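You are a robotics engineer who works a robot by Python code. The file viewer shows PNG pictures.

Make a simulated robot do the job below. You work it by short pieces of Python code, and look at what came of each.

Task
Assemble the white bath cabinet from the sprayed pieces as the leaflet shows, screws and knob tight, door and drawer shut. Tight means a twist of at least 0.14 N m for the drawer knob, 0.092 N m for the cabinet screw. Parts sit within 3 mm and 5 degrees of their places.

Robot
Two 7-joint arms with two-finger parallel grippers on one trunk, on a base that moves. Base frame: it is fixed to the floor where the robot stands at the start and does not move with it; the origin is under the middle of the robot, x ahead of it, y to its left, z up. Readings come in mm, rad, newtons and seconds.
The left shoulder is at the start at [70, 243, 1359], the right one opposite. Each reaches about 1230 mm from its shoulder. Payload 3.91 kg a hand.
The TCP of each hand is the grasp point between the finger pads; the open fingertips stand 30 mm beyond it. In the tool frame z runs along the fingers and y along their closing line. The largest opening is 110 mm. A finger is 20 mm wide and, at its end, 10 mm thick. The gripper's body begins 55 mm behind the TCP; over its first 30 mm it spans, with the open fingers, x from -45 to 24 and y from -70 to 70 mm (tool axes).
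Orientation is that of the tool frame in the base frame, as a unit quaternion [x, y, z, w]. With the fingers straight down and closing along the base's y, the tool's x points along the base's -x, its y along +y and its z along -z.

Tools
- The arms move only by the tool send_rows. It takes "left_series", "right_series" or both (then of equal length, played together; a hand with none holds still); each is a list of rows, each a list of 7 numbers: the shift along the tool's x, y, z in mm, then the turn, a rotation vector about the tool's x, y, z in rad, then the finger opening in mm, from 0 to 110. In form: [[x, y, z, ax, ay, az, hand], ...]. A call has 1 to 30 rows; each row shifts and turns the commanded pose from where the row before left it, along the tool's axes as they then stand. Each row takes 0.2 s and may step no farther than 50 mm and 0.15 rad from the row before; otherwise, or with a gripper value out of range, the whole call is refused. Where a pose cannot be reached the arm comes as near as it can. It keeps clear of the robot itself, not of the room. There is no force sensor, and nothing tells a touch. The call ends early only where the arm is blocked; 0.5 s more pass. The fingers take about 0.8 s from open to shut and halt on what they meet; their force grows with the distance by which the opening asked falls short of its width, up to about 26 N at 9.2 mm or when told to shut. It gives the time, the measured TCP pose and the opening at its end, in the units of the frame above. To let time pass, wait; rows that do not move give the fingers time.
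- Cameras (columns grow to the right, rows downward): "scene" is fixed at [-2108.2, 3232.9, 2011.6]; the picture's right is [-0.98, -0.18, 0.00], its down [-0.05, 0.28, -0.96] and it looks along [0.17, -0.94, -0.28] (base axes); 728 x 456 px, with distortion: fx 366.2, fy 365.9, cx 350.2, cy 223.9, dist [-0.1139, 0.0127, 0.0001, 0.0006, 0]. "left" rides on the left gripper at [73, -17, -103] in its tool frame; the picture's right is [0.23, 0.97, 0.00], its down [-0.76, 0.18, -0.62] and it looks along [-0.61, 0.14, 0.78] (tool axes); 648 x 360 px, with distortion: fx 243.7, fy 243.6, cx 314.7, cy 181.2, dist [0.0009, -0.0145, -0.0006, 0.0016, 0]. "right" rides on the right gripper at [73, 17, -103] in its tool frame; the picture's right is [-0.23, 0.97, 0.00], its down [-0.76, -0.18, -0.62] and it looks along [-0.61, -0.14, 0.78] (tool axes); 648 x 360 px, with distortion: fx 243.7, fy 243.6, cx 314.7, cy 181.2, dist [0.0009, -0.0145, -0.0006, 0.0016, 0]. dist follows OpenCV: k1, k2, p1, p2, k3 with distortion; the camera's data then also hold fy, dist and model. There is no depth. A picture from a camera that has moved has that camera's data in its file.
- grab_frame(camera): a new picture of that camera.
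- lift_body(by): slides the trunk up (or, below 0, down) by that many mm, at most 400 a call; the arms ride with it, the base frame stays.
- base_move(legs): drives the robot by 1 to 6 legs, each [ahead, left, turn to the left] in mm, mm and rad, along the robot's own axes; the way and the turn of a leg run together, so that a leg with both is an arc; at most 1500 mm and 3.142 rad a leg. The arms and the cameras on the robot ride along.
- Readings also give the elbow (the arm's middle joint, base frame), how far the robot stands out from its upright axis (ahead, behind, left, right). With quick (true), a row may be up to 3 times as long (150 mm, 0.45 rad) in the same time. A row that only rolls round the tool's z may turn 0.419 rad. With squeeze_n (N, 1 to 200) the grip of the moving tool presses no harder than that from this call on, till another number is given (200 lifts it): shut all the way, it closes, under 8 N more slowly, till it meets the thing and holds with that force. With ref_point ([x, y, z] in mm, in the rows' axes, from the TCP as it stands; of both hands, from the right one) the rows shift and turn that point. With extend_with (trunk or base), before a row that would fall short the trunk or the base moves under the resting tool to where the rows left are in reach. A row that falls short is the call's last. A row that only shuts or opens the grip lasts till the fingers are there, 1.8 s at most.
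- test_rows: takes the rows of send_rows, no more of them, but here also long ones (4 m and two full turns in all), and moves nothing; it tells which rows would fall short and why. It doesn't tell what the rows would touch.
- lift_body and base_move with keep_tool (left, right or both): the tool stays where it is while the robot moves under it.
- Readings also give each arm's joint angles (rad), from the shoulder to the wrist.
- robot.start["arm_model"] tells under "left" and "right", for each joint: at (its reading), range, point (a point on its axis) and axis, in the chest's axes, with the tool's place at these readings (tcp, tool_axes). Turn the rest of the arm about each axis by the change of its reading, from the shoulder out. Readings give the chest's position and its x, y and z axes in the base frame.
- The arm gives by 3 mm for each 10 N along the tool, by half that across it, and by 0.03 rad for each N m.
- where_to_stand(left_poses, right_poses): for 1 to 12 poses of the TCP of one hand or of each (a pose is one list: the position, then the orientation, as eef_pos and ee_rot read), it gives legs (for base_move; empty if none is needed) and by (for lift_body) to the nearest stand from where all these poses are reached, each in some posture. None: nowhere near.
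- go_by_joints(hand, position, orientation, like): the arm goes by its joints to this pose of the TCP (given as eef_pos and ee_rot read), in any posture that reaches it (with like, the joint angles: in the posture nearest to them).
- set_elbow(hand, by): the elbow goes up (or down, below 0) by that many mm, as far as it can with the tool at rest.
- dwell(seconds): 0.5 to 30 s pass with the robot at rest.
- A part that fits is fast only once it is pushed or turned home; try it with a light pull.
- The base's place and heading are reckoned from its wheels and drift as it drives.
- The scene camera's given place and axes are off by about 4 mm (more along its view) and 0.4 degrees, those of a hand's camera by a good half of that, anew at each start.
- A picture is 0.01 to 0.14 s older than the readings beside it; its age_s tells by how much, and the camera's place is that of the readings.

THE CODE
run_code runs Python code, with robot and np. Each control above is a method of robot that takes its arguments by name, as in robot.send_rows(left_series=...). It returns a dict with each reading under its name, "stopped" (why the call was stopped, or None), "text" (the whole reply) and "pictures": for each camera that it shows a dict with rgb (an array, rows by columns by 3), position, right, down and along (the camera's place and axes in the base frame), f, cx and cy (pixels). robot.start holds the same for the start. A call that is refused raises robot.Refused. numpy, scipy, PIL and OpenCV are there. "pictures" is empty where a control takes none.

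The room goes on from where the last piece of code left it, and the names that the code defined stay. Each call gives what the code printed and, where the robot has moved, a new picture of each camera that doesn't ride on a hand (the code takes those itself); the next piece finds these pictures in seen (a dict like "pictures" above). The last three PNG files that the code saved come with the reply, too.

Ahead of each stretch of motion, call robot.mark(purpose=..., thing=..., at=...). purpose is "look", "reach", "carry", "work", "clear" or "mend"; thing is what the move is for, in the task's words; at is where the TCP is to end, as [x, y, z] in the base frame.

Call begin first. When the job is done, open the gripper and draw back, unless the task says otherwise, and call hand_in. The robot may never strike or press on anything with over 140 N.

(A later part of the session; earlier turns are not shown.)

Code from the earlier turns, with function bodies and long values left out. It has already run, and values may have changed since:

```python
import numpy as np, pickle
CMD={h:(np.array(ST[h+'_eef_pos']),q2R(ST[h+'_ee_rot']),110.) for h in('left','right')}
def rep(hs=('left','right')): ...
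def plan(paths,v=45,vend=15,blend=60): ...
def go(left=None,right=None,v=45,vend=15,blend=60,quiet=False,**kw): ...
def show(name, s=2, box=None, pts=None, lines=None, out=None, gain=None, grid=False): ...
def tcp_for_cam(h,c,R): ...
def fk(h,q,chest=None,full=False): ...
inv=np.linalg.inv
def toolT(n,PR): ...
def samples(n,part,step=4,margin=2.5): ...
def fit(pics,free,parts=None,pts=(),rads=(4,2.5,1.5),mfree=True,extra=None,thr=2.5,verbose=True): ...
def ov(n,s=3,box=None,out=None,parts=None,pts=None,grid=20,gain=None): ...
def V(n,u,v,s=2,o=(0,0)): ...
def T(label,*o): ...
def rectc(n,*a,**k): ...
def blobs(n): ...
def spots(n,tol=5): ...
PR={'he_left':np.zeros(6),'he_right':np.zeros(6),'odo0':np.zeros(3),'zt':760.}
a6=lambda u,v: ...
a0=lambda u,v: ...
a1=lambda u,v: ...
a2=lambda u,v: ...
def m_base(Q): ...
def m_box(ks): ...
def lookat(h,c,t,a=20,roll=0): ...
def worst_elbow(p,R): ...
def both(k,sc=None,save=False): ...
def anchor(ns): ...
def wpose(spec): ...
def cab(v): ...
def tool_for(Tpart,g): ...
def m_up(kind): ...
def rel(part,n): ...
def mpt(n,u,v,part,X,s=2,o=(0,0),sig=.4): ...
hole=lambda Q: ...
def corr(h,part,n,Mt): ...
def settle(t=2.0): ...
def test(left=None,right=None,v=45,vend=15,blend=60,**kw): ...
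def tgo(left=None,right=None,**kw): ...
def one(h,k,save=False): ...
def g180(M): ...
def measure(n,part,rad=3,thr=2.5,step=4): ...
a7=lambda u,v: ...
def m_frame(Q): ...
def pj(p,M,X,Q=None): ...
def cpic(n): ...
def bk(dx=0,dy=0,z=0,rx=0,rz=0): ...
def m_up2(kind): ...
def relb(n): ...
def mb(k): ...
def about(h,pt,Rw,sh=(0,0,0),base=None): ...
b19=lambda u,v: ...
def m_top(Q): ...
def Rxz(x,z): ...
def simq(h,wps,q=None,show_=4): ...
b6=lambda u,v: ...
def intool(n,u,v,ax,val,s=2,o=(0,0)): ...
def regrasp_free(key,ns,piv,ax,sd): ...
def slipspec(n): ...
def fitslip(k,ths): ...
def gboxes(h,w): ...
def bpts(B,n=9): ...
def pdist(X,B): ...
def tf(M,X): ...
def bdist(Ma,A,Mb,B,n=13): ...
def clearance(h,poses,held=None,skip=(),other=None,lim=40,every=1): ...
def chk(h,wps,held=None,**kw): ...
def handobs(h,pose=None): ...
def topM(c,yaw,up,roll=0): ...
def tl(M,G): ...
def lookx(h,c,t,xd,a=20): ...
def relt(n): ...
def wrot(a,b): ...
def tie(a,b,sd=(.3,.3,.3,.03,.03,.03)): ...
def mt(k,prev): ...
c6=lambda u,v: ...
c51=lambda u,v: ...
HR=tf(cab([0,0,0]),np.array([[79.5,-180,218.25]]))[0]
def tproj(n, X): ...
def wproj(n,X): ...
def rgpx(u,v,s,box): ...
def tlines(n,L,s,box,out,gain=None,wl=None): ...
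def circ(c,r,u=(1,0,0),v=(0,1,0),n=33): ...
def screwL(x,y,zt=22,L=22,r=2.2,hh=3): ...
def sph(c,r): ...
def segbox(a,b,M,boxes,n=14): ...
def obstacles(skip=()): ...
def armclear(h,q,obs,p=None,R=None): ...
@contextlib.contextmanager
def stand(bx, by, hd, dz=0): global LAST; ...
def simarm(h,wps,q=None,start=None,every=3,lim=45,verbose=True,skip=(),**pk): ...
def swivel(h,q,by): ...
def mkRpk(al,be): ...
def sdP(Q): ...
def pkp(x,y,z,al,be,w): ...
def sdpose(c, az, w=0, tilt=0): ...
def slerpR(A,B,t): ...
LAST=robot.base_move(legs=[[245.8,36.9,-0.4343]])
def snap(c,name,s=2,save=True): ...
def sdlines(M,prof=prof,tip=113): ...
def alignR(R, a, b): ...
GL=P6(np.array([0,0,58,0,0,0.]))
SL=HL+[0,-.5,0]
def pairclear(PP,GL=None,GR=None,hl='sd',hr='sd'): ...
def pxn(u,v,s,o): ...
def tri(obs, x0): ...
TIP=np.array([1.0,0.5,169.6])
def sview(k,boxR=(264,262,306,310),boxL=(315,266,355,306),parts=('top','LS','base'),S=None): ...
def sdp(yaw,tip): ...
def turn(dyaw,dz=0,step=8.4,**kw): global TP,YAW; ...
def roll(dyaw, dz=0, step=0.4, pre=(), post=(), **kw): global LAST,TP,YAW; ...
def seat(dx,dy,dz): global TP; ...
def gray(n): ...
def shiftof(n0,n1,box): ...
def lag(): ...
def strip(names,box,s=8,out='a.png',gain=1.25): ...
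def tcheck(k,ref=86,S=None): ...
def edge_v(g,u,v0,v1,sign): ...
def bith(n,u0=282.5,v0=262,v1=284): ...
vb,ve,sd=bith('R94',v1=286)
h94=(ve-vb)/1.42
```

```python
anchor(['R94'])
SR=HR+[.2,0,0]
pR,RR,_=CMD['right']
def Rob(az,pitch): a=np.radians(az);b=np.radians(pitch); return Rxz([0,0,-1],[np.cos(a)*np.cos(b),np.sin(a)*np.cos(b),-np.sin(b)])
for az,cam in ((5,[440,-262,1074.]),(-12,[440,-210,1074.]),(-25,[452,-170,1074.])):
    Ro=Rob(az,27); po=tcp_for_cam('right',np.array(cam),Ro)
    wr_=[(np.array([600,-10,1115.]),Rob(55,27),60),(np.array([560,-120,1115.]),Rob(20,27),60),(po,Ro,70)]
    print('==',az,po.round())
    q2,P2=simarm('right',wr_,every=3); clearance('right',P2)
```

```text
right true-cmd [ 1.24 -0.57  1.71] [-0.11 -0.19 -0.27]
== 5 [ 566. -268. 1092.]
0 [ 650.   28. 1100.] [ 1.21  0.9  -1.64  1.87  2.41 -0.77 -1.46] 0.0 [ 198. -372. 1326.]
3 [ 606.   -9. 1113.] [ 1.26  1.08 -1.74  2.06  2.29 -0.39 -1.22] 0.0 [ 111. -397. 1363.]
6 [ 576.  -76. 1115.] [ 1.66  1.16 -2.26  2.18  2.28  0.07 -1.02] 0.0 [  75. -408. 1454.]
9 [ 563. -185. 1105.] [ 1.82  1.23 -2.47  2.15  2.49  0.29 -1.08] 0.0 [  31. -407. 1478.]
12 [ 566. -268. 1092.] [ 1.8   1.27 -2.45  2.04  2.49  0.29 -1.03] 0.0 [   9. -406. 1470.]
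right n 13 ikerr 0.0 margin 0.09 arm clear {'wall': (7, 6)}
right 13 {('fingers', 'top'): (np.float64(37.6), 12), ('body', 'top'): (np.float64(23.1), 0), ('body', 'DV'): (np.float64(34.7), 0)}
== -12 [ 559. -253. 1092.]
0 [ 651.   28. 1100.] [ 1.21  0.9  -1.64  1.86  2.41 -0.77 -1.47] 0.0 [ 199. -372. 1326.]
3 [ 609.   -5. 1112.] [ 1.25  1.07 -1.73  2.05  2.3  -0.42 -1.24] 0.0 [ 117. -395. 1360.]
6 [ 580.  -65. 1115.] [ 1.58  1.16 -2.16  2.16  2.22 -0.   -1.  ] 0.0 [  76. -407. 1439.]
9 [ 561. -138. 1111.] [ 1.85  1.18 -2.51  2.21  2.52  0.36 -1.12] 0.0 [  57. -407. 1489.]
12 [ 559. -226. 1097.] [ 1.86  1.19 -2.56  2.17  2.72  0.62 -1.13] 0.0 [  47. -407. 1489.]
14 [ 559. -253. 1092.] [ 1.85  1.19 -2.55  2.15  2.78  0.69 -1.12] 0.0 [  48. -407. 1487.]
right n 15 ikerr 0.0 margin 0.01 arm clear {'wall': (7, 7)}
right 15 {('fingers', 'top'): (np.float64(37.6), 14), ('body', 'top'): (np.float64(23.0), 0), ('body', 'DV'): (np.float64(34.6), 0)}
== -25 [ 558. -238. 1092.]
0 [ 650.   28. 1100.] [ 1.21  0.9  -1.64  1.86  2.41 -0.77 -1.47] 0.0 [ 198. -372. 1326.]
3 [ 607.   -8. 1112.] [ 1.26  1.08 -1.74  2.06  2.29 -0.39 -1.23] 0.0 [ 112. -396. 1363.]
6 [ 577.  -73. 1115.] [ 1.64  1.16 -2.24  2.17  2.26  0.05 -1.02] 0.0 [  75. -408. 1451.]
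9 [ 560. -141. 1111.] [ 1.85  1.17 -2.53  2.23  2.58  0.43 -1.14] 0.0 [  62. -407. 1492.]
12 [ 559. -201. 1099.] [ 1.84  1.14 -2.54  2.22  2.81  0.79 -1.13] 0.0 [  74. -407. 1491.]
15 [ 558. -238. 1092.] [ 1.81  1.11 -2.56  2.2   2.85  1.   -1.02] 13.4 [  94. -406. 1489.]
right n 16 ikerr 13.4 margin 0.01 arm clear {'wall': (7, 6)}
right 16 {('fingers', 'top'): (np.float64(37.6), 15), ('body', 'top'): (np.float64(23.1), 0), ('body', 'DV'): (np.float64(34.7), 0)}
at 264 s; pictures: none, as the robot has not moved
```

```python
q=np.array(LAST['right_joint angles'])
for dn in(-150,-230):
  qs=swivel('right',q,dn); print('=====',dn,qs.round(2),fk('right',qs,full=True)[2][3].round(),{k:round(v) for k,v in armclear('right',qs,obstacles()).items() if v<80})
  for az,cam in ((10,[440,-275,1074.]),(-12,[440,-210,1074.])):
    Ro=Rob(az,27); po=tcp_for_cam('right',np.array(cam),Ro)
    wr_=[(np.array([610,-20,1115.]),Rob(55,27),60),(np.array([570,-140,1115.]),Rob(25,27),60),(po,Ro,70)]
    print('==',az,po.round())
    q2,P2=simarm('right',wr_,q=qs,every=3)
```

```text
===== -150 [ 0.74  0.8  -1.01  1.86  2.02 -1.09 -1.23] [ 162. -317. 1177.] {}
== 10 [ 566. -270. 1092.]
0 [ 652.   27. 1100.] [ 0.73  0.82 -1.    1.86  2.01 -1.06 -1.21] 0.0 [ 153. -319. 1177.]
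3 [ 618.  -13. 1112.] [ 0.65  0.99 -0.97  2.02  1.88 -0.74 -0.96] 0.0 [  69. -348. 1211.]
6 [ 588.  -87. 1115.] [ 0.59  1.17 -0.97  2.12  1.62 -0.44 -0.59] 0.0 [  -9. -369. 1267.]
9 [ 568. -195. 1105.] [ 0.42  1.27 -0.83  2.1   1.17 -0.29 -0.04] 0.0 [ -67. -368. 1297.]
12 [ 566. -270. 1092.] [ 0.33  1.29 -0.73  2.01  1.04 -0.26  0.12] 0.0 [ -82. -365. 1300.]
right n 13 ikerr 0.0 margin 0.38 arm clear {'wall': (44, 7)}
== -12 [ 559. -253. 1092.]
0 [ 652.   27. 1100.] [ 0.73  0.82 -1.    1.86  2.01 -1.05 -1.21] 0.0 [ 153. -319. 1177.]
3 [ 617.  -14. 1112.] [ 0.65  0.99 -0.97  2.03  1.88 -0.73 -0.95] 0.0 [  67. -349. 1212.]
6 [ 587.  -90. 1115.] [ 0.58  1.17 -0.97  2.12  1.6  -0.43 -0.57] 0.0 [ -12. -369. 1269.]
9 [ 567. -168. 1109.] [ 0.27  1.2  -0.65  2.16  0.91 -0.39  0.18] 0.0 [ -73. -351. 1256.]
12 [ 561. -233. 1096.] [-0.01  1.02 -0.3   2.16  0.47 -0.63  0.54] 0.0 [-102. -292. 1165.]
14 [ 559. -253. 1092.] [-0.04  0.96 -0.24  2.15  0.38 -0.7   0.6 ] 0.0 [-103. -272. 1138.]
right n 15 ikerr 0.0 margin 0.35 arm clear {'wall': (45, 7)}
===== -230 [ 0.54  0.67 -0.71  1.86  1.85 -1.29 -1.15] [ 152. -258. 1097.] {}
== 10 [ 566. -270. 1092.]
0 [ 652.   27. 1100.] [ 0.53  0.69 -0.7   1.86  1.83 -1.26 -1.13] 0.0 [ 143. -260. 1096.]
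3 [ 618.  -13. 1112.] [ 0.38  0.82 -0.6   2.02  1.7  -0.98 -0.89] 0.0 [  55. -283. 1113.]
6 [ 588.  -87. 1115.] [ 0.22  0.96 -0.47  2.12  1.49 -0.72 -0.6 ] 0.0 [ -31. -301. 1148.]
9 [ 568. -195. 1105.] [ 0.05  1.03 -0.3   2.1   1.25 -0.57 -0.3 ] 0.0 [ -89. -301. 1171.]
12 [ 566. -270. 1092.] [ 0.    1.04 -0.23  2.01  1.19 -0.53 -0.23] 0.0 [-101. -299. 1174.]
right n 13 ikerr 0.0 margin 0.38 arm clear {}
== -12 [ 559. -253. 1092.]
0 [ 652.   27. 1100.] [ 0.53  0.69 -0.7   1.86  1.83 -1.25 -1.13] 0.0 [ 142. -260. 1096.]
3 [ 617.  -14. 1112.] [ 0.38  0.82 -0.6   2.03  1.69 -0.98 -0.88] 0.0 [  53. -284. 1113.]
6 [ 587.  -90. 1115.] [ 0.21  0.97 -0.47  2.12  1.48 -0.72 -0.58] 0.0 [ -34. -301. 1149.]
9 [ 567. -168. 1109.] [ 0.01  0.95 -0.25  2.16  1.06 -0.64 -0.15] 0.0 [ -89. -277. 1137.]
12 [ 561. -233. 1096.] [-0.08  0.74 -0.06  2.16  0.64 -0.79  0.15] 0.0 [ -92. -197. 1056.]
14 [ 559. -253. 1092.] [-0.09  0.68 -0.02  2.15  0.52 -0.84  0.21] 0.0 [ -84. -171. 1034.]
right n 15 ikerr 0.0 margin 0.35 arm clear {}
at 264 s; pictures: none, as the robot has not moved
```

```python
robot.mark(purpose='clear',thing='cabinet screw (left)',at=[626,107,1235])
roll(3,step=.1,post=(6,12,16))
LAST=robot.set_elbow(hand='right',by=-150); rep(['right'])
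settle(); ns=both(95); fit(ns,{},parts=['top','LS','base']); anchor(ns)
ov('L95',s=2,out='a.png'); show('R95',s=10,box=(255,230,315,315),out='b.png',grid=5)
Ro=Rob(10,27); po=tcp_for_cam('right',np.array([440,-275,1074.]),Ro)
wr_=[(np.array([610,-20,1115.]),Rob(55,27),60),(np.array([570,-140,1115.]),Rob(25,27),60),(po,Ro,80)]
t0=CMD['left'][0]+CMD['left'][1]@TIP
wl=[sdp(-90,t0+[8,0,6]),sdp(-45,t0+[30,-70,8]),sdp(5,t0+[35,-220,8]),sdp(45,SR+[5,10,32]),sdp(52,SR+[0,0,17])]
PP=plan({'left':wl,'right':wr_},v=35,vend=10); pairclear(PP,GL)
simarm('left',wl,every=4); simarm('right',wr_,every=100)
print(test(left=wl,right=wr_))
```

```text
left pos [ 625.9  111.5 1232.5] err [-1.5  4.5  1. ] rot err deg [-0.27 -0.24  0.41] w 33.7 j [1.595, 0.503, -1.66, 2.107, 1.536, -1.489, -0.291] elb [806.8, 581.6, 1466.0]
t 265.7 stopped None trunk [-903.0, 37.0] base [96.6, 391.4, -0.427]
right pos [ 659.8   35.9 1098.6] err [3.  3.  0.2] rot err deg [-0.23  0.13  0.65] w 59.9 j [0.731, 0.798, -0.991, 1.862, 2.009, -1.103, -1.223] elb [164.9, -310.1, 1174.8]
t 267.6 stopped None trunk [-903.0, 37.0] base [96.7, 391.3, -0.427]
L95 base:44/0.38 LS:19/0.38 top:138/0.30 pts [0.1] m [-0.38 -0.08  0.28  0.05  0.23  0.15]
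R95 top:129/0.18 pts [] m [-0.83 -0.52 -0.05  0.07 -0.1  -0.03]
left true-cmd [-2.88  0.8   0.76] [-0.18 -0.19  0.02]
right true-cmd [0.09 0.22 0.05] [-0.05  0.05  0.03]
[[ 87.  91.  98. 105. 112. 114. 114. 114. 112. 110. 108. 107. 108. 109. 111. 111. 111. 110. 108. 107. 107. 109. 112. 114. 116. 116. 115. 107. 100.  93.  87.  81.  76.  74.]
 [ 35.  38.  43.  47.  52.  57.  61.  63.  65.  65.  65.  66.  68.  70.  73.  74.  73.  71.  69.  68.  68.  69.  70.  71.  69.  65.  61.  57.  54.  52.  48.  48.  45.  43.]]
0 [ 625.  108. 1233.] [ 1.59  0.5  -1.66  2.08  1.54 -1.49 -0.27] 0.0 [ 805.  573. 1465.]
4 [ 631.  107. 1237.] [ 1.59  0.5  -1.65  2.07  1.55 -1.49  0.23] 0.0 [ 805.  575. 1466.]
8 [ 644.   76. 1239.] [ 1.59  0.45 -1.64  1.99  1.56 -1.5   0.74] 0.0 [ 804.  549. 1465.]
12 [ 657.   20. 1240.] [ 1.58  0.36 -1.64  1.86  1.57 -1.5   1.24] 0.0 [ 799.  499. 1464.]
16 [ 661.  -72. 1240.] [ 1.58  0.2  -1.63  1.65  1.58 -1.51  1.73] 0.0 [ 780.  413. 1461.]
20 [ 649. -168. 1238.] [ 1.57  0.02 -1.63  1.42  1.58 -1.51  2.22] 0.0 [ 742.  323. 1457.]
24 [ 628. -249. 1224.] [ 1.56 -0.15 -1.63  1.19  1.58 -1.5   2.64] 0.0 [ 694.  246. 1447.]
25 [ 627. -252. 1219.] [ 1.55 -0.16 -1.64  1.18  1.58 -1.5   2.68] 0.0 [ 691.  243. 1444.]
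left n 26 ikerr 0.0 margin 0.24 arm clear {}
0 [ 652.   28. 1100.] [ 0.72  0.82 -0.98  1.87  2.   -1.07 -1.2 ] 0.0 [ 153. -317. 1172.]
12 [ 566. -270. 1092.] [ 0.32  1.29 -0.71  2.02  1.06 -0.26  0.11] 0.0 [ -82. -364. 1299.]
right n 13 ikerr 0.0 margin 0.37 arm clear {}
True
at 268 s; pictures: scene, a.png, b.png
```

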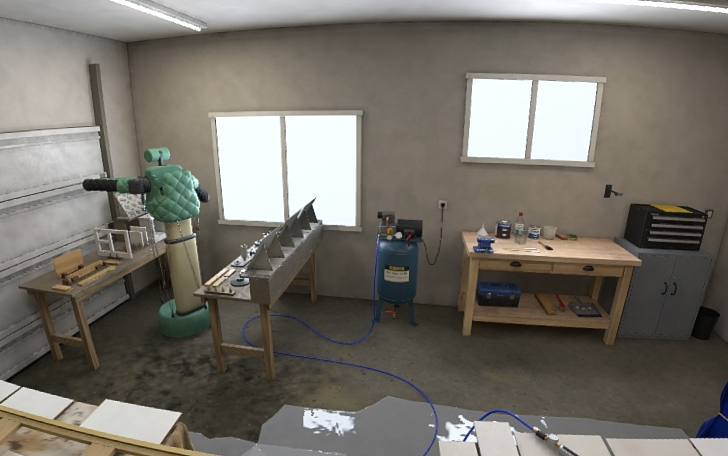

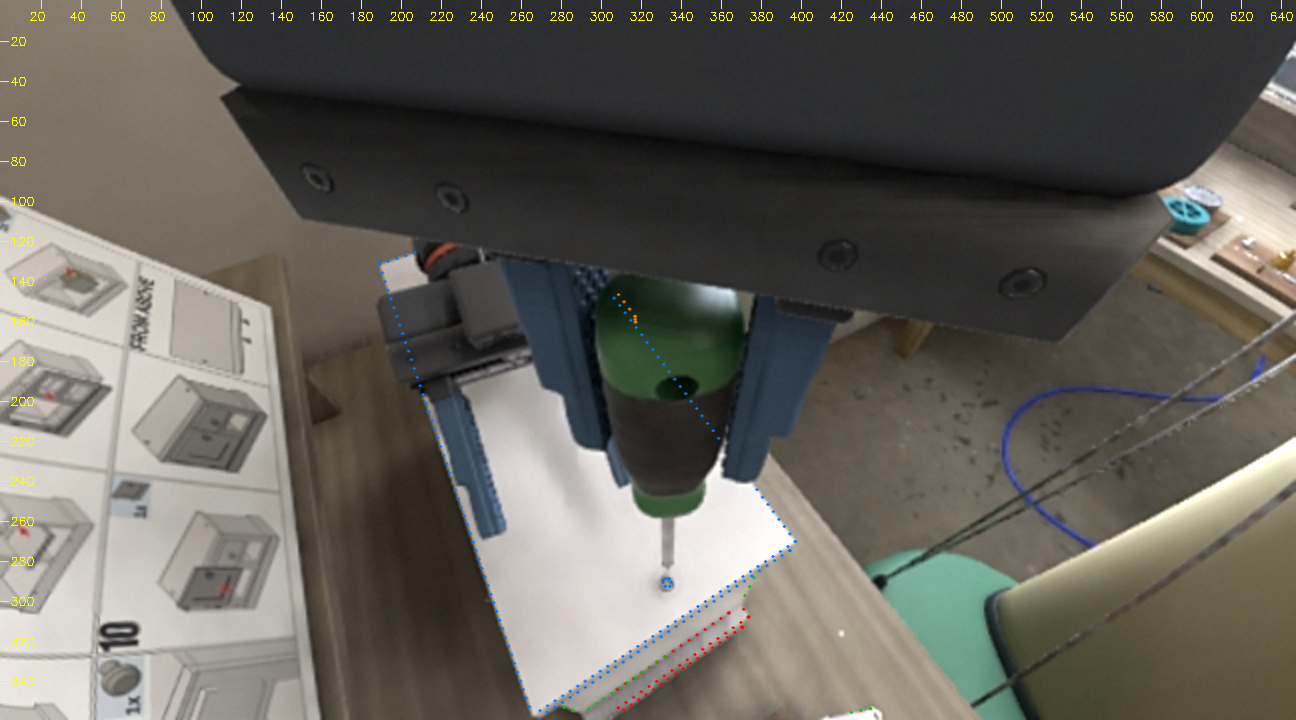

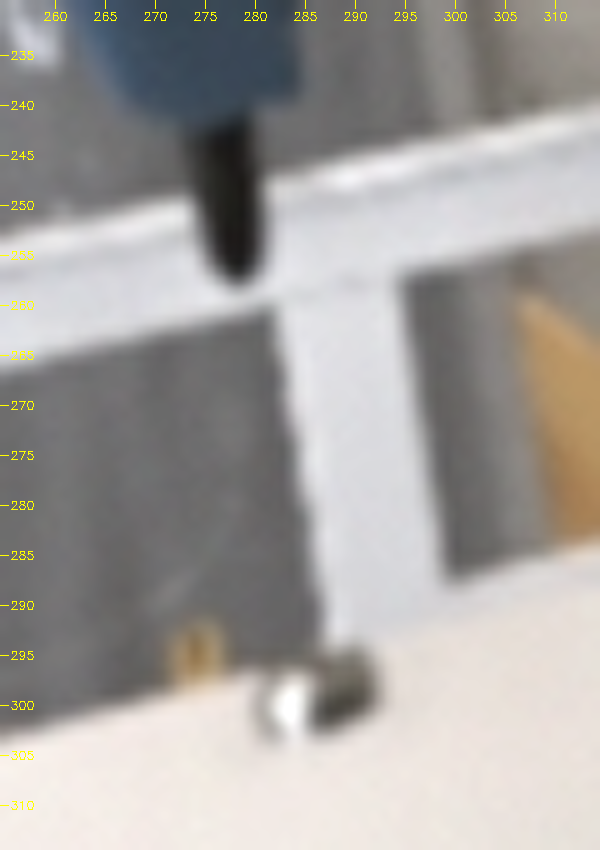

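```python
robot.mark(purpose='carry',thing='screwdriver',at=wl[-1][0].tolist())
go(left=wl,right=wr_,v=35,vend=10)
YAW=52.; TP=SR+[0,0,17]
settle(); ns=both(96); fit(ns,{},parts=['top','RS','base'])
uv=wproj('R96',SR)[0]; print(uv); bR=(int(uv[0])-22,int(uv[1])-50,int(uv[0])+22,int(uv[1])+12); print(bR)
show('R96',s=14,box=bR,out='a.png',grid=5); show('L96',s=18,box=(315,266,355,306),out='b.png',grid=5); ov('R96',s=2,out='c.png')
```

```text
left pos [ 633.4 -247.9 1220.3] err [6.9 4.4 1.4] rot err deg [0.   0.26 0.31] w 33.7 j [1.552, -0.134, -1.637, 1.223, 1.569, -1.494, 2.704] elb [701.1, 260.1, 1450.4]
right pos [ 572.2 -268.9 1091.6] err [ 6.2  1.2 -0.7] rot err deg [0.19 0.3  0.63] w 79.9 j [0.346, 1.297, -0.754, 2.028, 1.026, -0.25, 0.134] elb [-79.1, -359.3, 1312.5]
t 277.2 stopped None trunk [-911.0, 29.0] base [96.7, 391.3, -0.427]
L96 base:54/0.43 RS:10/0.40 top:115/0.12 pts [0.3, 0.1, 0.2] m [-0.88  0.3   0.29 -0.11  0.13  0.17]
R96 top:170/0.31 pts [] m [ 0.51  0.43 -0.08  0.3  -0.08  0.06]
[331.5  284.35]
(309, 234, 353, 296)
at 277 s; pictures: scene, a.png, b.png, c.png
```

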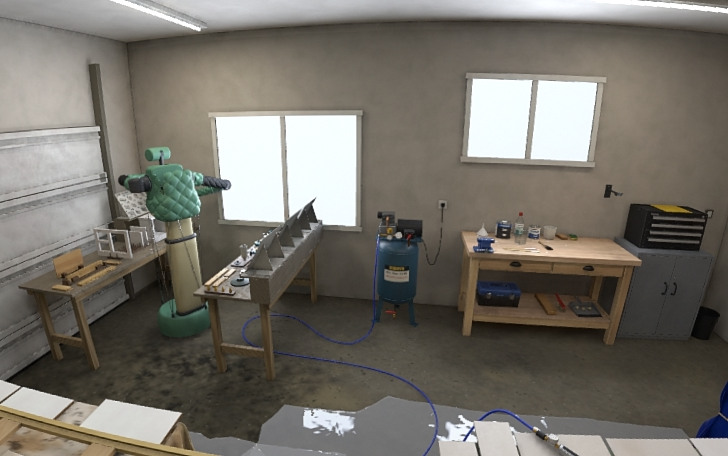

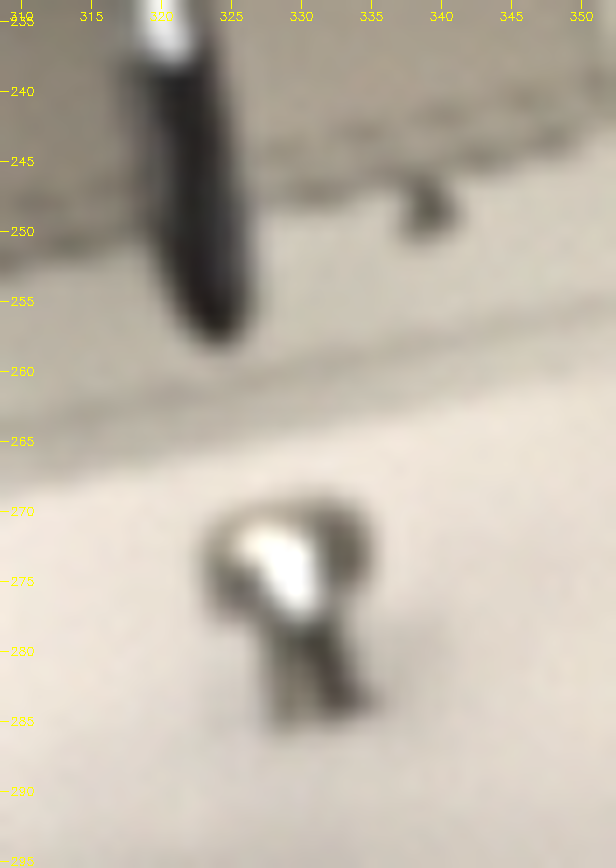

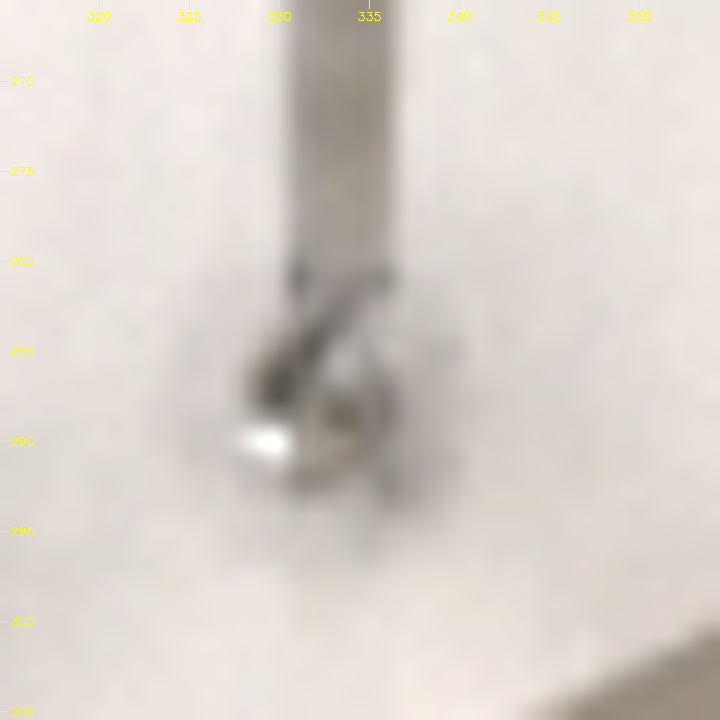

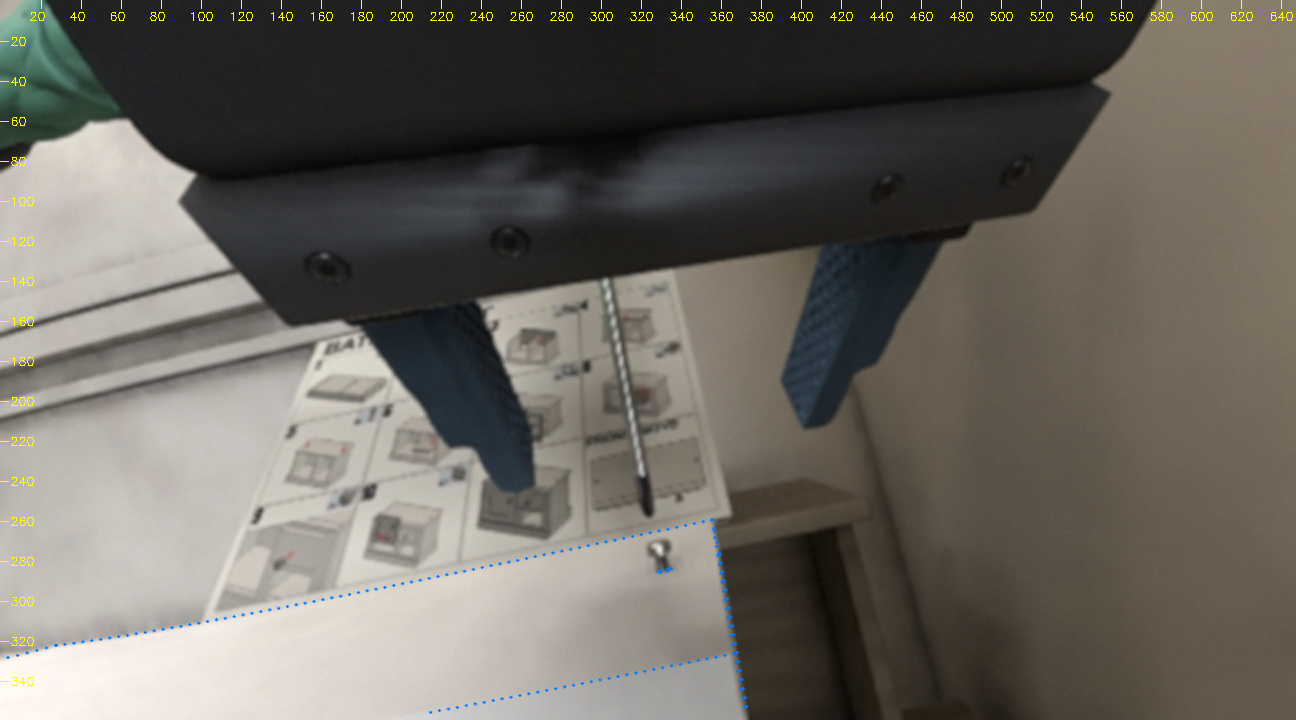

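```python
M=toolT('L96',PR)
hd,r=tri([('R96',np.array([328.9,270.9]),(.3,.5)),('L96',np.array([332.2,288.0]),(.3,.7))],SR); print(hd,hd-SR,r)
tp_,r=tri([('R96',np.array([324.0,258.6]),(.3,.3)),('L96',np.array([333.4,281.5]),(.3,1.2))],SR); print(tp_,tp_-SR,r)
print(tf(inv(M),tp_[None]), tp_-hd)
t2,r=tri([('R95',np.array([278.3,258.3]),(.3,.3)),('L95',np.array([333.4,281.5]),(.3,1.2))],SL); print(tf(inv(toolT('L95',PR)),t2[None]),r)
```

```text
[ 625.773 -252.834 1041.624] [ 0.268 -0.033  9.323] [ 0.3  0.  -0.2 -0.7]
[ 628.304 -250.615 1050.444] [ 2.799  2.186 18.143] [-0.1 -0.   0.1  0.6]
[[ -1.012   0.337 169.283]] [2.531 2.219 8.82 ]
[[ -0.481   0.389 169.04 ]] [-0.4  0.  -0.4  0.9]
at 277 s; pictures: none, as the robot has not moved
```

```python
anchor(['L96','R96'])
TIP=np.array([-.8,.35,169.2])
c=CMD['left']; t0=c[0]+c[1]@TIP; TP=t0+(hd+[0,0,1.3]-tp_)
robot.mark(purpose='work',thing='cabinet screw (right)',at=sdp(YAW,TP)[0].tolist())
go(left=[sdp(YAW,TP)],v=6,vend=4)
bR=(309,246,353,296)
ns=sview(97,boxR=bR,parts=('top','RS','base'))
```

```text
left true-cmd [2.12 1.16 0.83] [-0.16  0.23 -0.17]
right true-cmd [1.43 0.05 0.56] [0.05 0.11 0.  ]
left pos [ 631.1 -248.8 1213.6] err [5.7 5.  1.4] rot err deg [0.   0.26 0.82] w 33.7 j [1.543, -0.14, -1.639, 1.218, 1.564, -1.491, 2.712] elb [698.8, 256.7, 1449.8]
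t 278.3 stopped None trunk [-911.0, 29.0] base [96.7, 391.3, -0.427]
tip est [[ 626.23 -252.86 1043.55]] cmd tip [ 625.63 -252.99 1043.01]
at 278 s; pictures: scene, a.png, b.png
```

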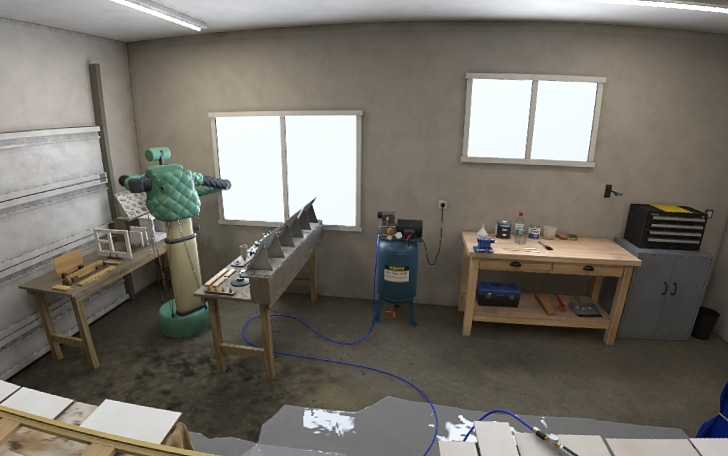

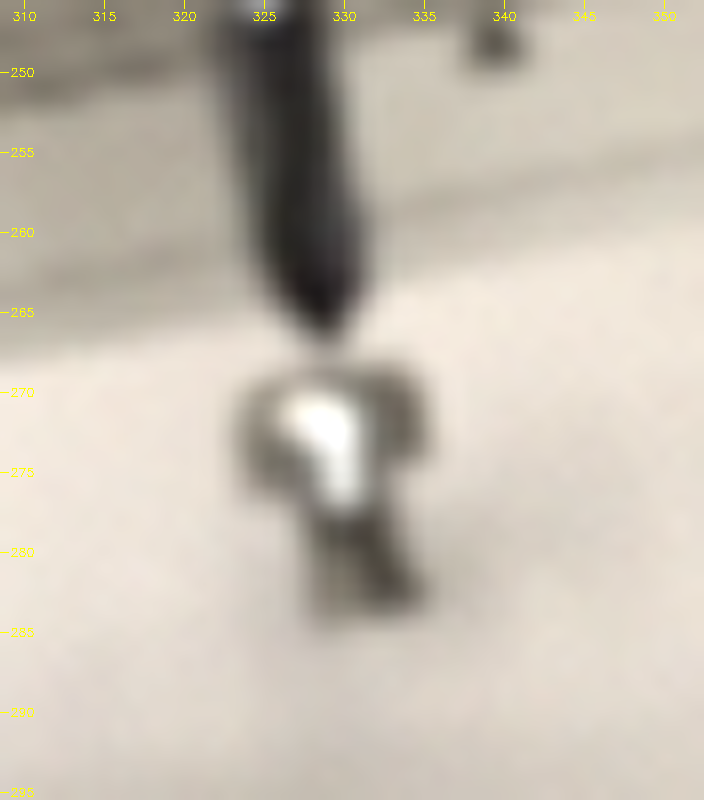

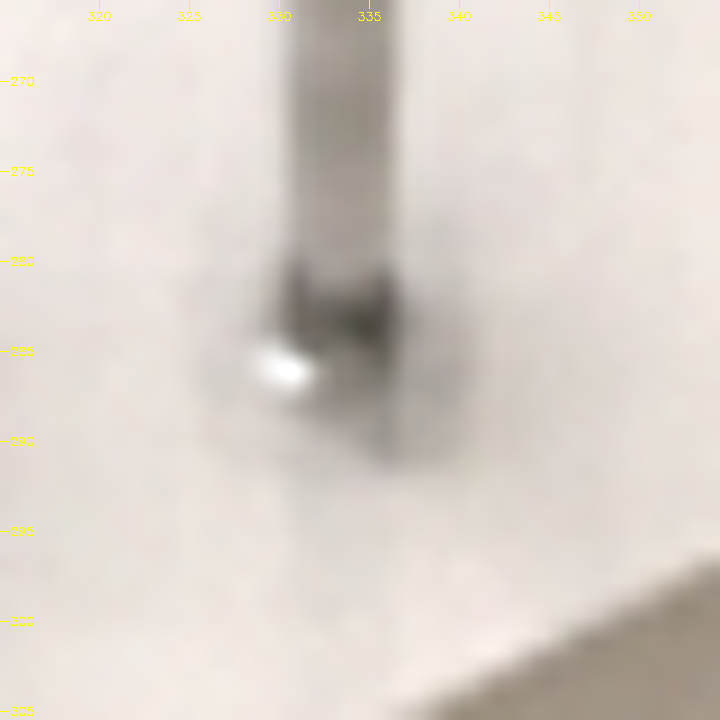

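```python
seat(0,0,-6.3)
roll(-316,dz=-2.2,step=.3)
ns=sview(98,boxR=bR,parts=('top','RS','base'))
def bith2(n):
    g=gray(n); ub=326.5; vb=edge_v(g,np.linspace(ub-1.5,ub+1,5),243,266,-1)
    vs=wproj(n,SR)[0][1]; return round(vb,2),round(vs,2),round((vs-vb)/1.38,2)
print(bith2('R98'))
```

```text
left pos [ 630.4 -250.2 1206.4] err [4.3 3.6 2.7] rot err deg [ 0.09 -0.24  0.49] w 33.7 j [1.529, -0.145, -1.648, 1.21, 1.546, -1.485, -2.805] elb [694.8, 257.0, 1445.2]
t 284.0 stopped None trunk [-911.0, 29.0] base [96.7, 391.3, -0.427]
tip est [[ 625.51 -252.53 1037.62]] cmd tip [ 625.63 -252.99 1034.51]
(np.float64(254.0), np.float64(283.3), np.float64(21.23))
at 284 s; pictures: scene, a.png, b.png
```

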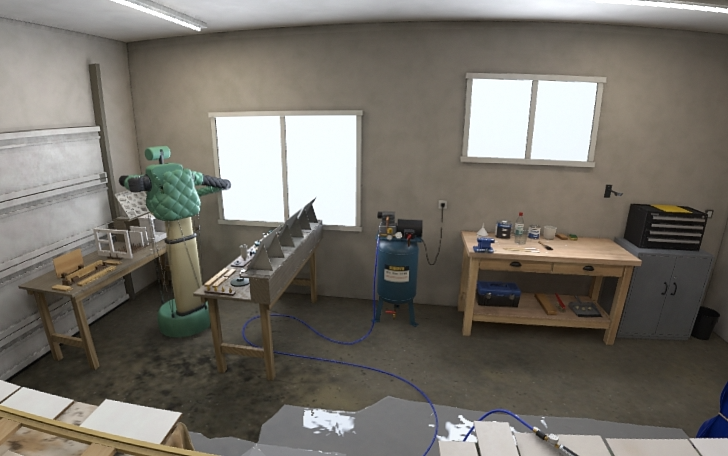

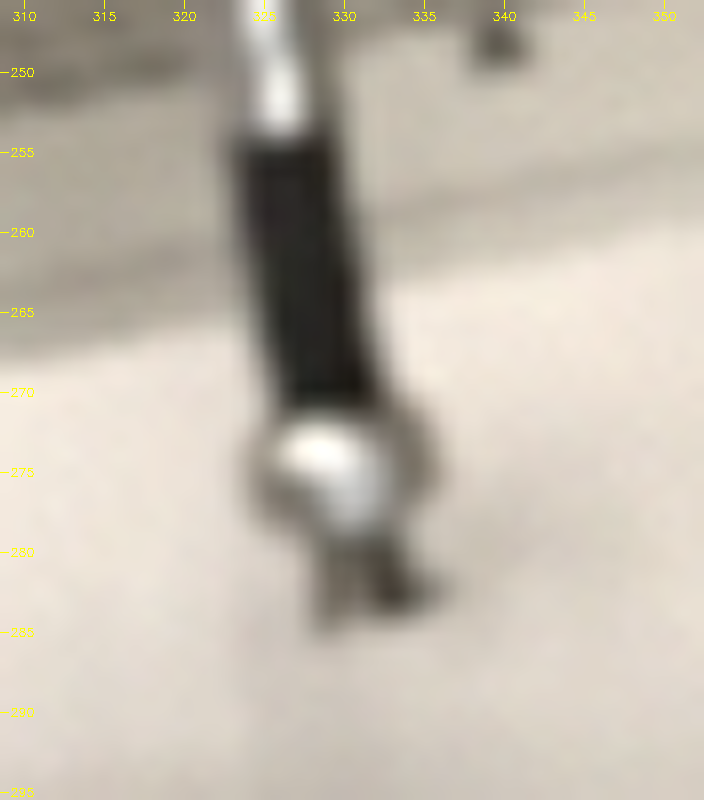

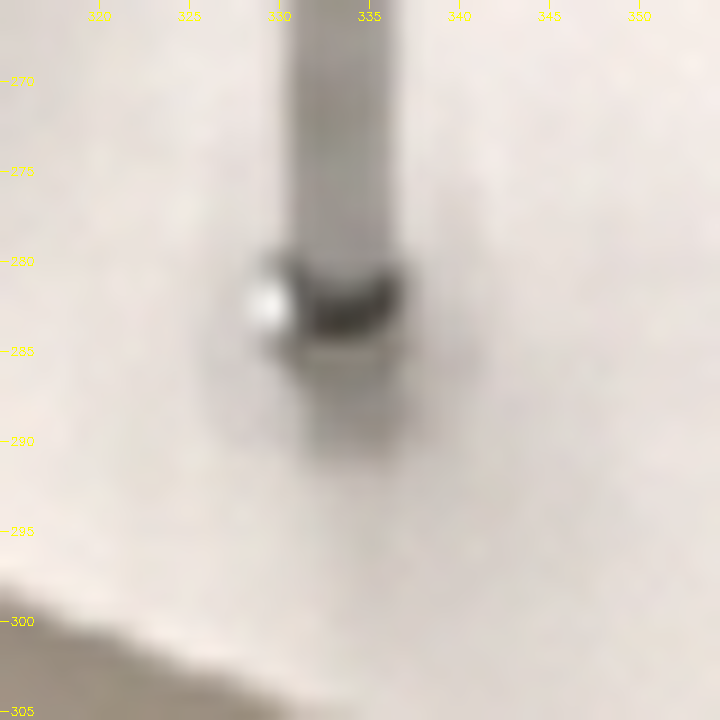

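```python
roll(274,step=.40,pre=(3.5,3.3))
ns=sview(99,boxR=bR,parts=('top','RS','base'))
```

```text
left pos [ 630.4 -249.5 1209.7] err [ 5.5  4.  -0.8] rot err deg [-0.01  0.11  0.33] w 33.7 j [1.508, -0.143, -1.609, 1.213, 1.518, -1.517, 1.972] elb [695.9, 256.5, 1432.6]
t 287.2 stopped None trunk [-916.0, 24.0] base [96.7, 391.4, -0.427]
tip est [[ 626.25 -253.52 1041.06]] cmd tip [ 625.63 -252.99 1041.31]
at 287 s; pictures: scene, a.png, b.png
```

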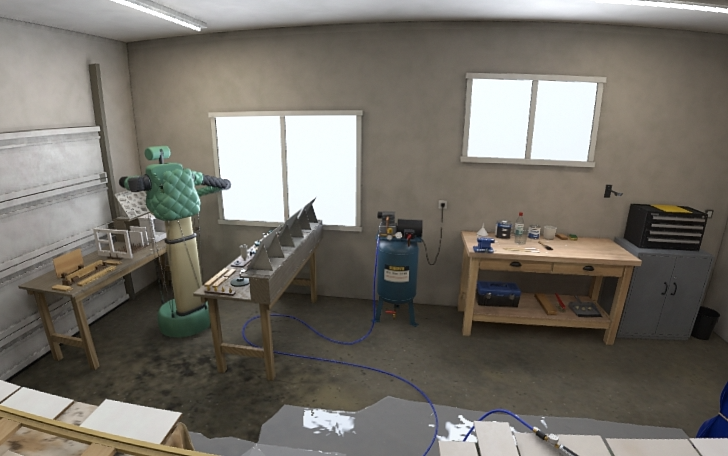

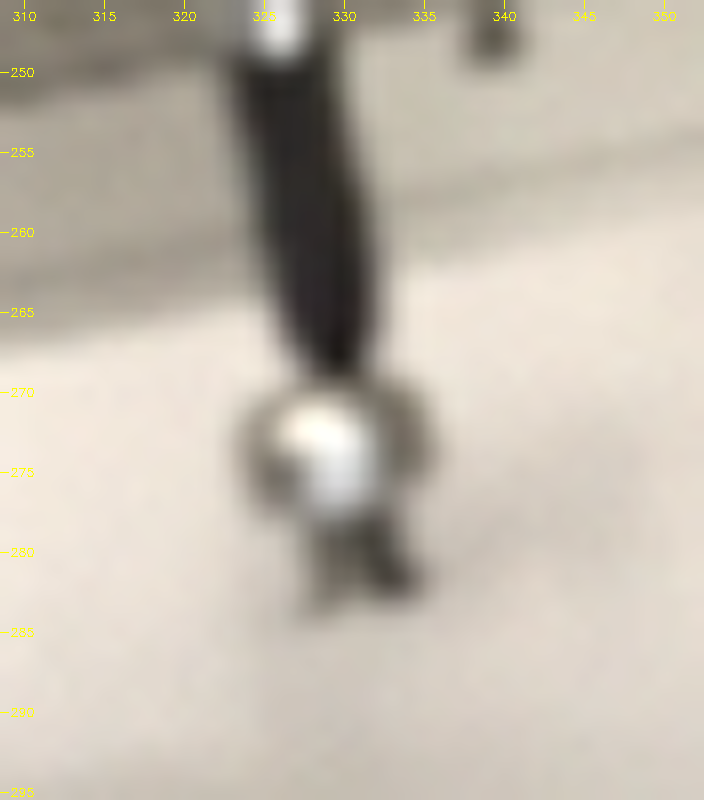

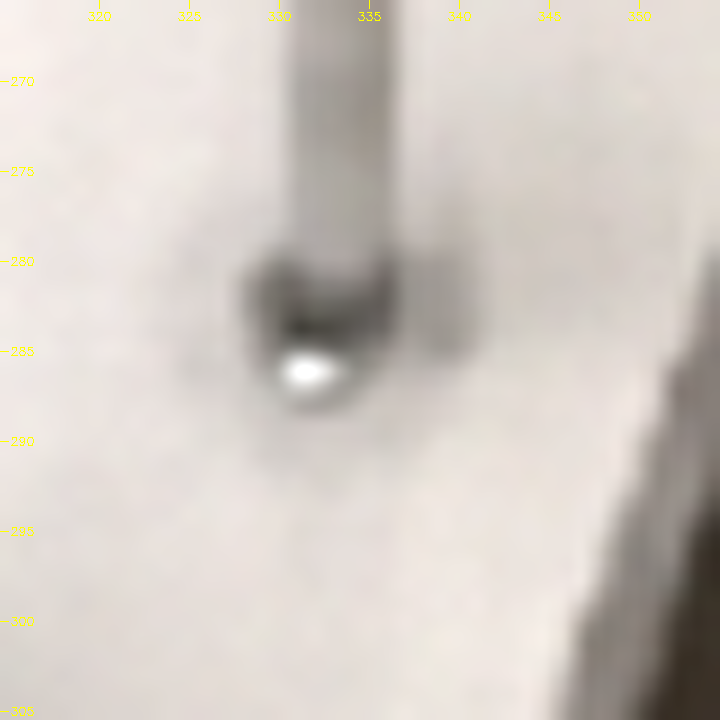

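```python
seat(-.3,.7,-6.8)
roll(-274,dz=-1.5,step=.33)
settle(1.5); n=one('right',100); fit([n],{},parts=['top'],verbose=False); print(bith2(n)); show(n,s=12,box=bR,out='c.png',grid=5)
roll(274,step=.40,pre=(4,3.5))
ns=sview(101,boxR=bR,parts=('top','RS','base'))
```

```text
left pos [ 631.3 -248.1 1204.5] err [5.5 5.  2.3] rot err deg [-0.23 -0.26  0.08] w 33.7 j [1.525, -0.138, -1.644, 1.222, 1.539, -1.482, -2.81] elb [696.9, 256.8, 1444.0]
t 291.6 stopped None trunk [-916.0, 24.0] base [96.7, 391.4, -0.427]
(np.float64(256.3), np.float64(283.18), np.float64(19.48))
left pos [ 628.6 -250.5 1209.4] err [ 4.   2.3 -0.3] rot err deg [0.23 0.02 0.33] w 33.7 j [1.52, -0.14, -1.621, 1.22, 1.534, -1.508, 1.974] elb [696.0, 255.4, 1439.2]
t 294.8 stopped None trunk [-916.0, 24.0] base [96.7, 391.3, -0.427]
tip est [[ 625.92 -252.6  1040.69]] cmd tip [ 625.33 -252.29 1040.51]
at 295 s; pictures: scene, c.png, a.png, b.png
```

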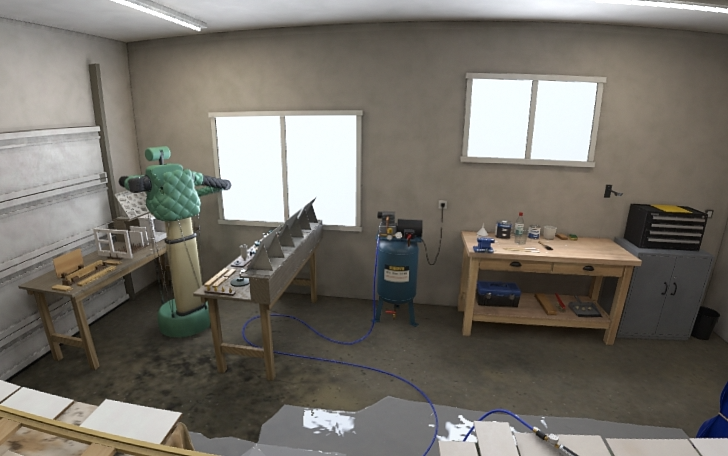

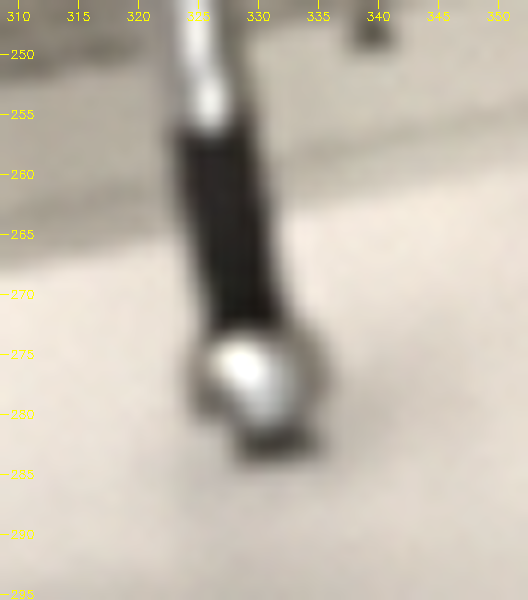

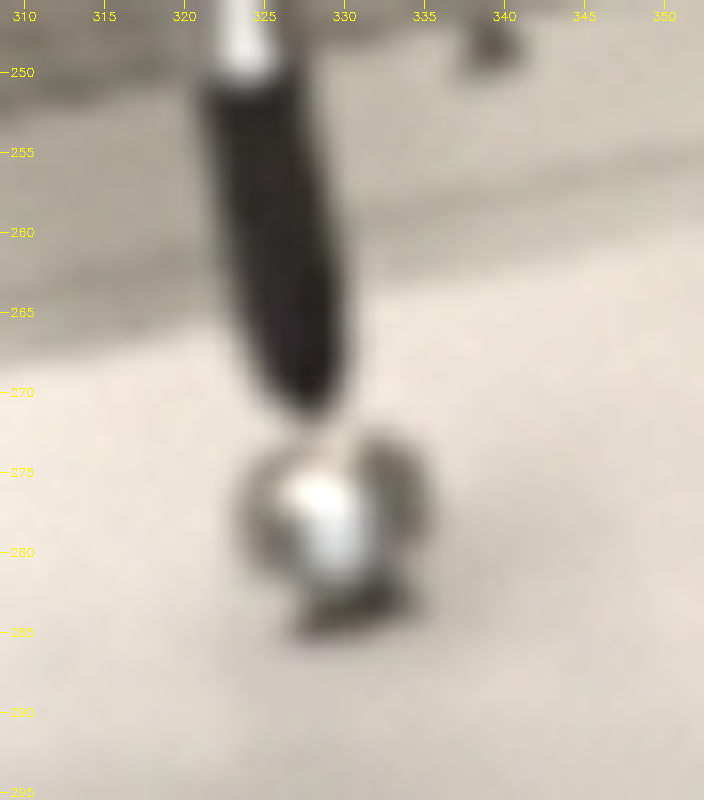

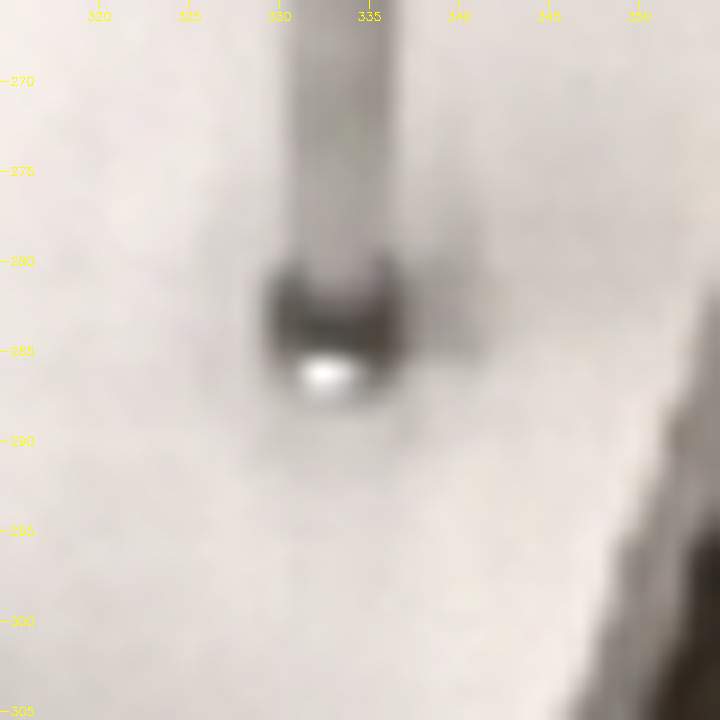

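```python
seat(0,-.4,-7.7)
roll(-274,dz=-1.5,step=.33)
tcheck(102); print(bith2('R102')); show('R102',s=12,box=bR,out='c.png',grid=5)
if lag()[0]<1.0:
    roll(274,step=.40,pre=(4,3.5))
    ns=sview(103,boxR=bR,parts=('top','RS','base'))
```

```text
left pos [ 631.2 -250.5 1203.6] err [5.4 3.  3.1] rot err deg [ 0.42 -0.22  0.32] w 33.7 j [1.529, -0.15, -1.653, 1.204, 1.55, -1.487, -2.812] elb [695.3, 252.0, 1445.6]
t 299.3 stopped None trunk [-916.0, 24.0] base [96.7, 391.4, -0.427]
102 yaw -264.0 lag read (0.32, 3.1, 33.7) vision [ 0.44 -0.29 -0.1 ] tip [ 625.6  -252.14 1034.64]
(np.float64(258.5), np.float64(283.39), np.float64(18.03))
left pos [ 629.1 -249.4 1207.7] err [ 4.5  3.8 -0.3] rot err deg [ 0.24 -0.09  0.33] w 33.7 j [1.513, -0.143, -1.628, 1.218, 1.525, -1.501, 1.976] elb [694.5, 257.0, 1443.3]
t 302.7 stopped None trunk [-916.0, 24.0] base [96.7, 391.3, -0.427]
tip est [[ 624.8  -252.25 1038.3 ]] cmd tip [ 625.33 -252.69 1038.81]
at 303 s; pictures: scene, c.png, a.png, b.png
```

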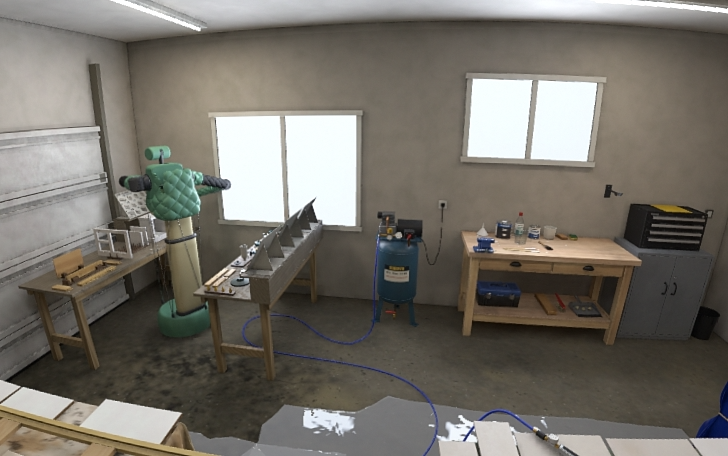

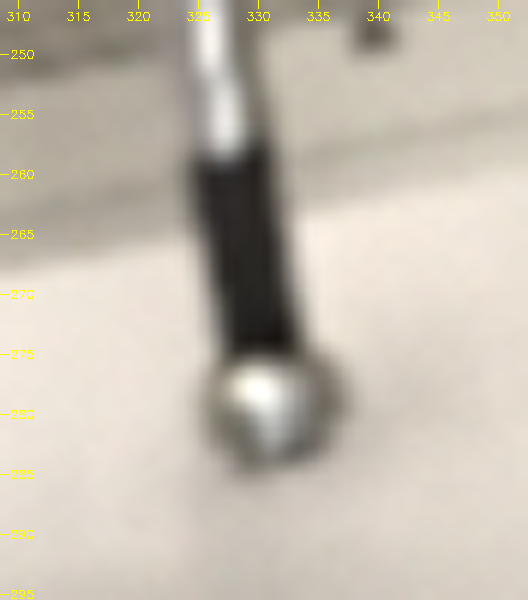

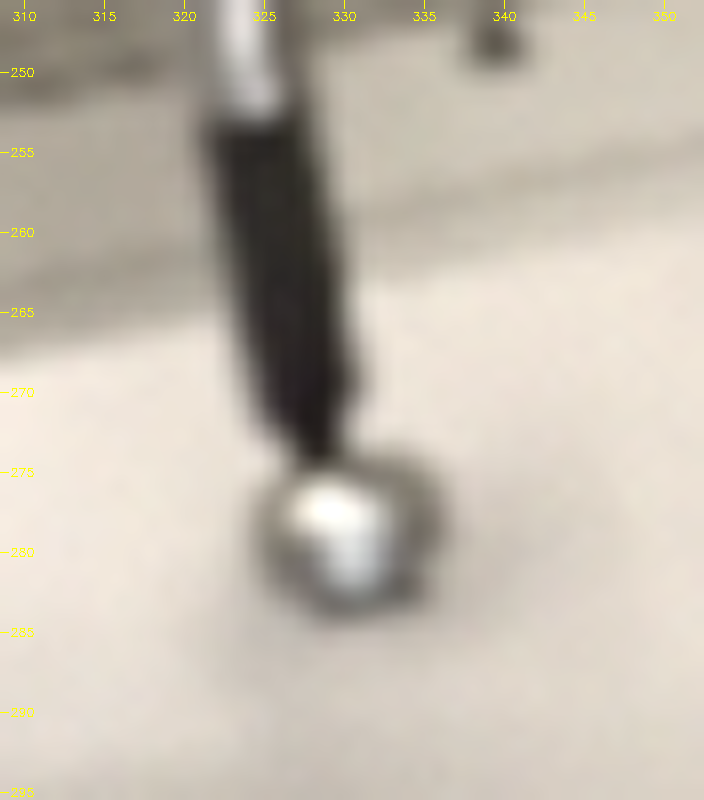

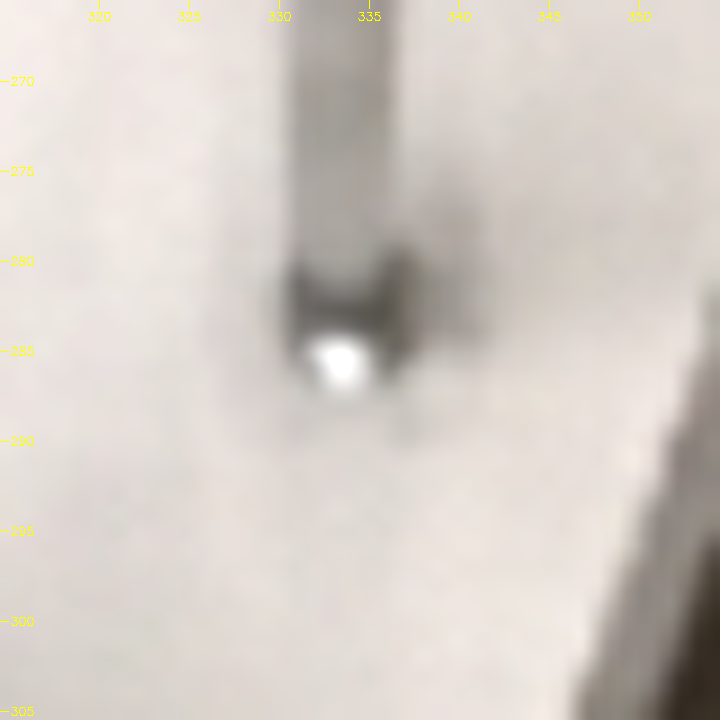

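```python
seat(.7,-.9,-8.7)
roll(-190,dz=-1.0,step=.3); print(lag())
k=0
while lag()[0]<1.0 and YAW>-262:
    roll(-21,dz=-.1,step=.19); print(lag())
tcheck(104); print(bith2('R104')); show('R104',s=12,box=bR,out='a.png',grid=5)
strip(['L102','L104'],(285,130,390,300),4,'b.png',1.1)
```

```text
left pos [ 632.9 -249.2 1202.2] err [6.1 4.  3.9] rot err deg [0.57 0.46 0.23] w 33.7 j [1.522, -0.15, -1.653, 1.192, 1.555, -1.484, -1.358] elb [693.6, 251.5, 1444.6]
t 306.7 stopped None trunk [-916.0, 24.0] base [96.6, 391.4, -0.427]
(0.23, 3.9, 33.7)
left pos [ 631.7 -249.2 1202.9] err [4.8 4.4 4.7] rot err deg [ 0.05 -0.36  0.38] w 33.7 j [1.517, -0.145, -1.648, 1.208, 1.534, -1.484, -1.712] elb [696.2, 258.3, 1442.8]
t 307.4 stopped None trunk [-916.0, 24.0] base [96.7, 391.4, -0.427]
(0.38, 4.7, 33.7)
left pos [ 631.4 -249.5 1201.3] err [4.5 4.4 3.2] rot err deg [-0.02  0.25  0.31] w 33.7 j [1.522, -0.145, -1.651, 1.204, 1.548, -1.478, -2.084] elb [694.7, 259.4, 1444.6]
t 308.4 stopped None trunk [-916.0, 24.0] base [96.7, 391.3, -0.427]
(0.31, 3.2, 33.7)
left pos [ 632.1 -251.1 1202.4] err [5.4 3.  4.4] rot err deg [ 0.51 -0.04  0.58] w 33.7 j [1.524, -0.152, -1.656, 1.196, 1.552, -1.48, -2.449] elb [692.1, 253.8, 1446.7]
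t 309.3 stopped None trunk [-916.0, 24.0] base [96.7, 391.4, -0.427]
(0.58, 4.4, 33.7)
left pos [ 631.  -249.9 1201.9] err [4.5 4.5 4. ] rot err deg [ 0.09 -0.08  0.65] w 33.7 j [1.524, -0.148, -1.662, 1.203, 1.55, -1.471, -2.81] elb [693.3, 251.2, 1445.7]
t 310.2 stopped None trunk [-916.0, 24.0] base [96.7, 391.4, -0.427]
(0.65, 4.0, 33.7)
104 yaw -264.0 lag read (0.65, 4.0, 33.7) vision [ 0.1  -0.1   0.15] tip [ 625.55 -252.87 1033.06]
(np.float64(259.95), np.float64(283.38), np.float64(16.98))
at 310 s; pictures: scene, a.png, b.png
```

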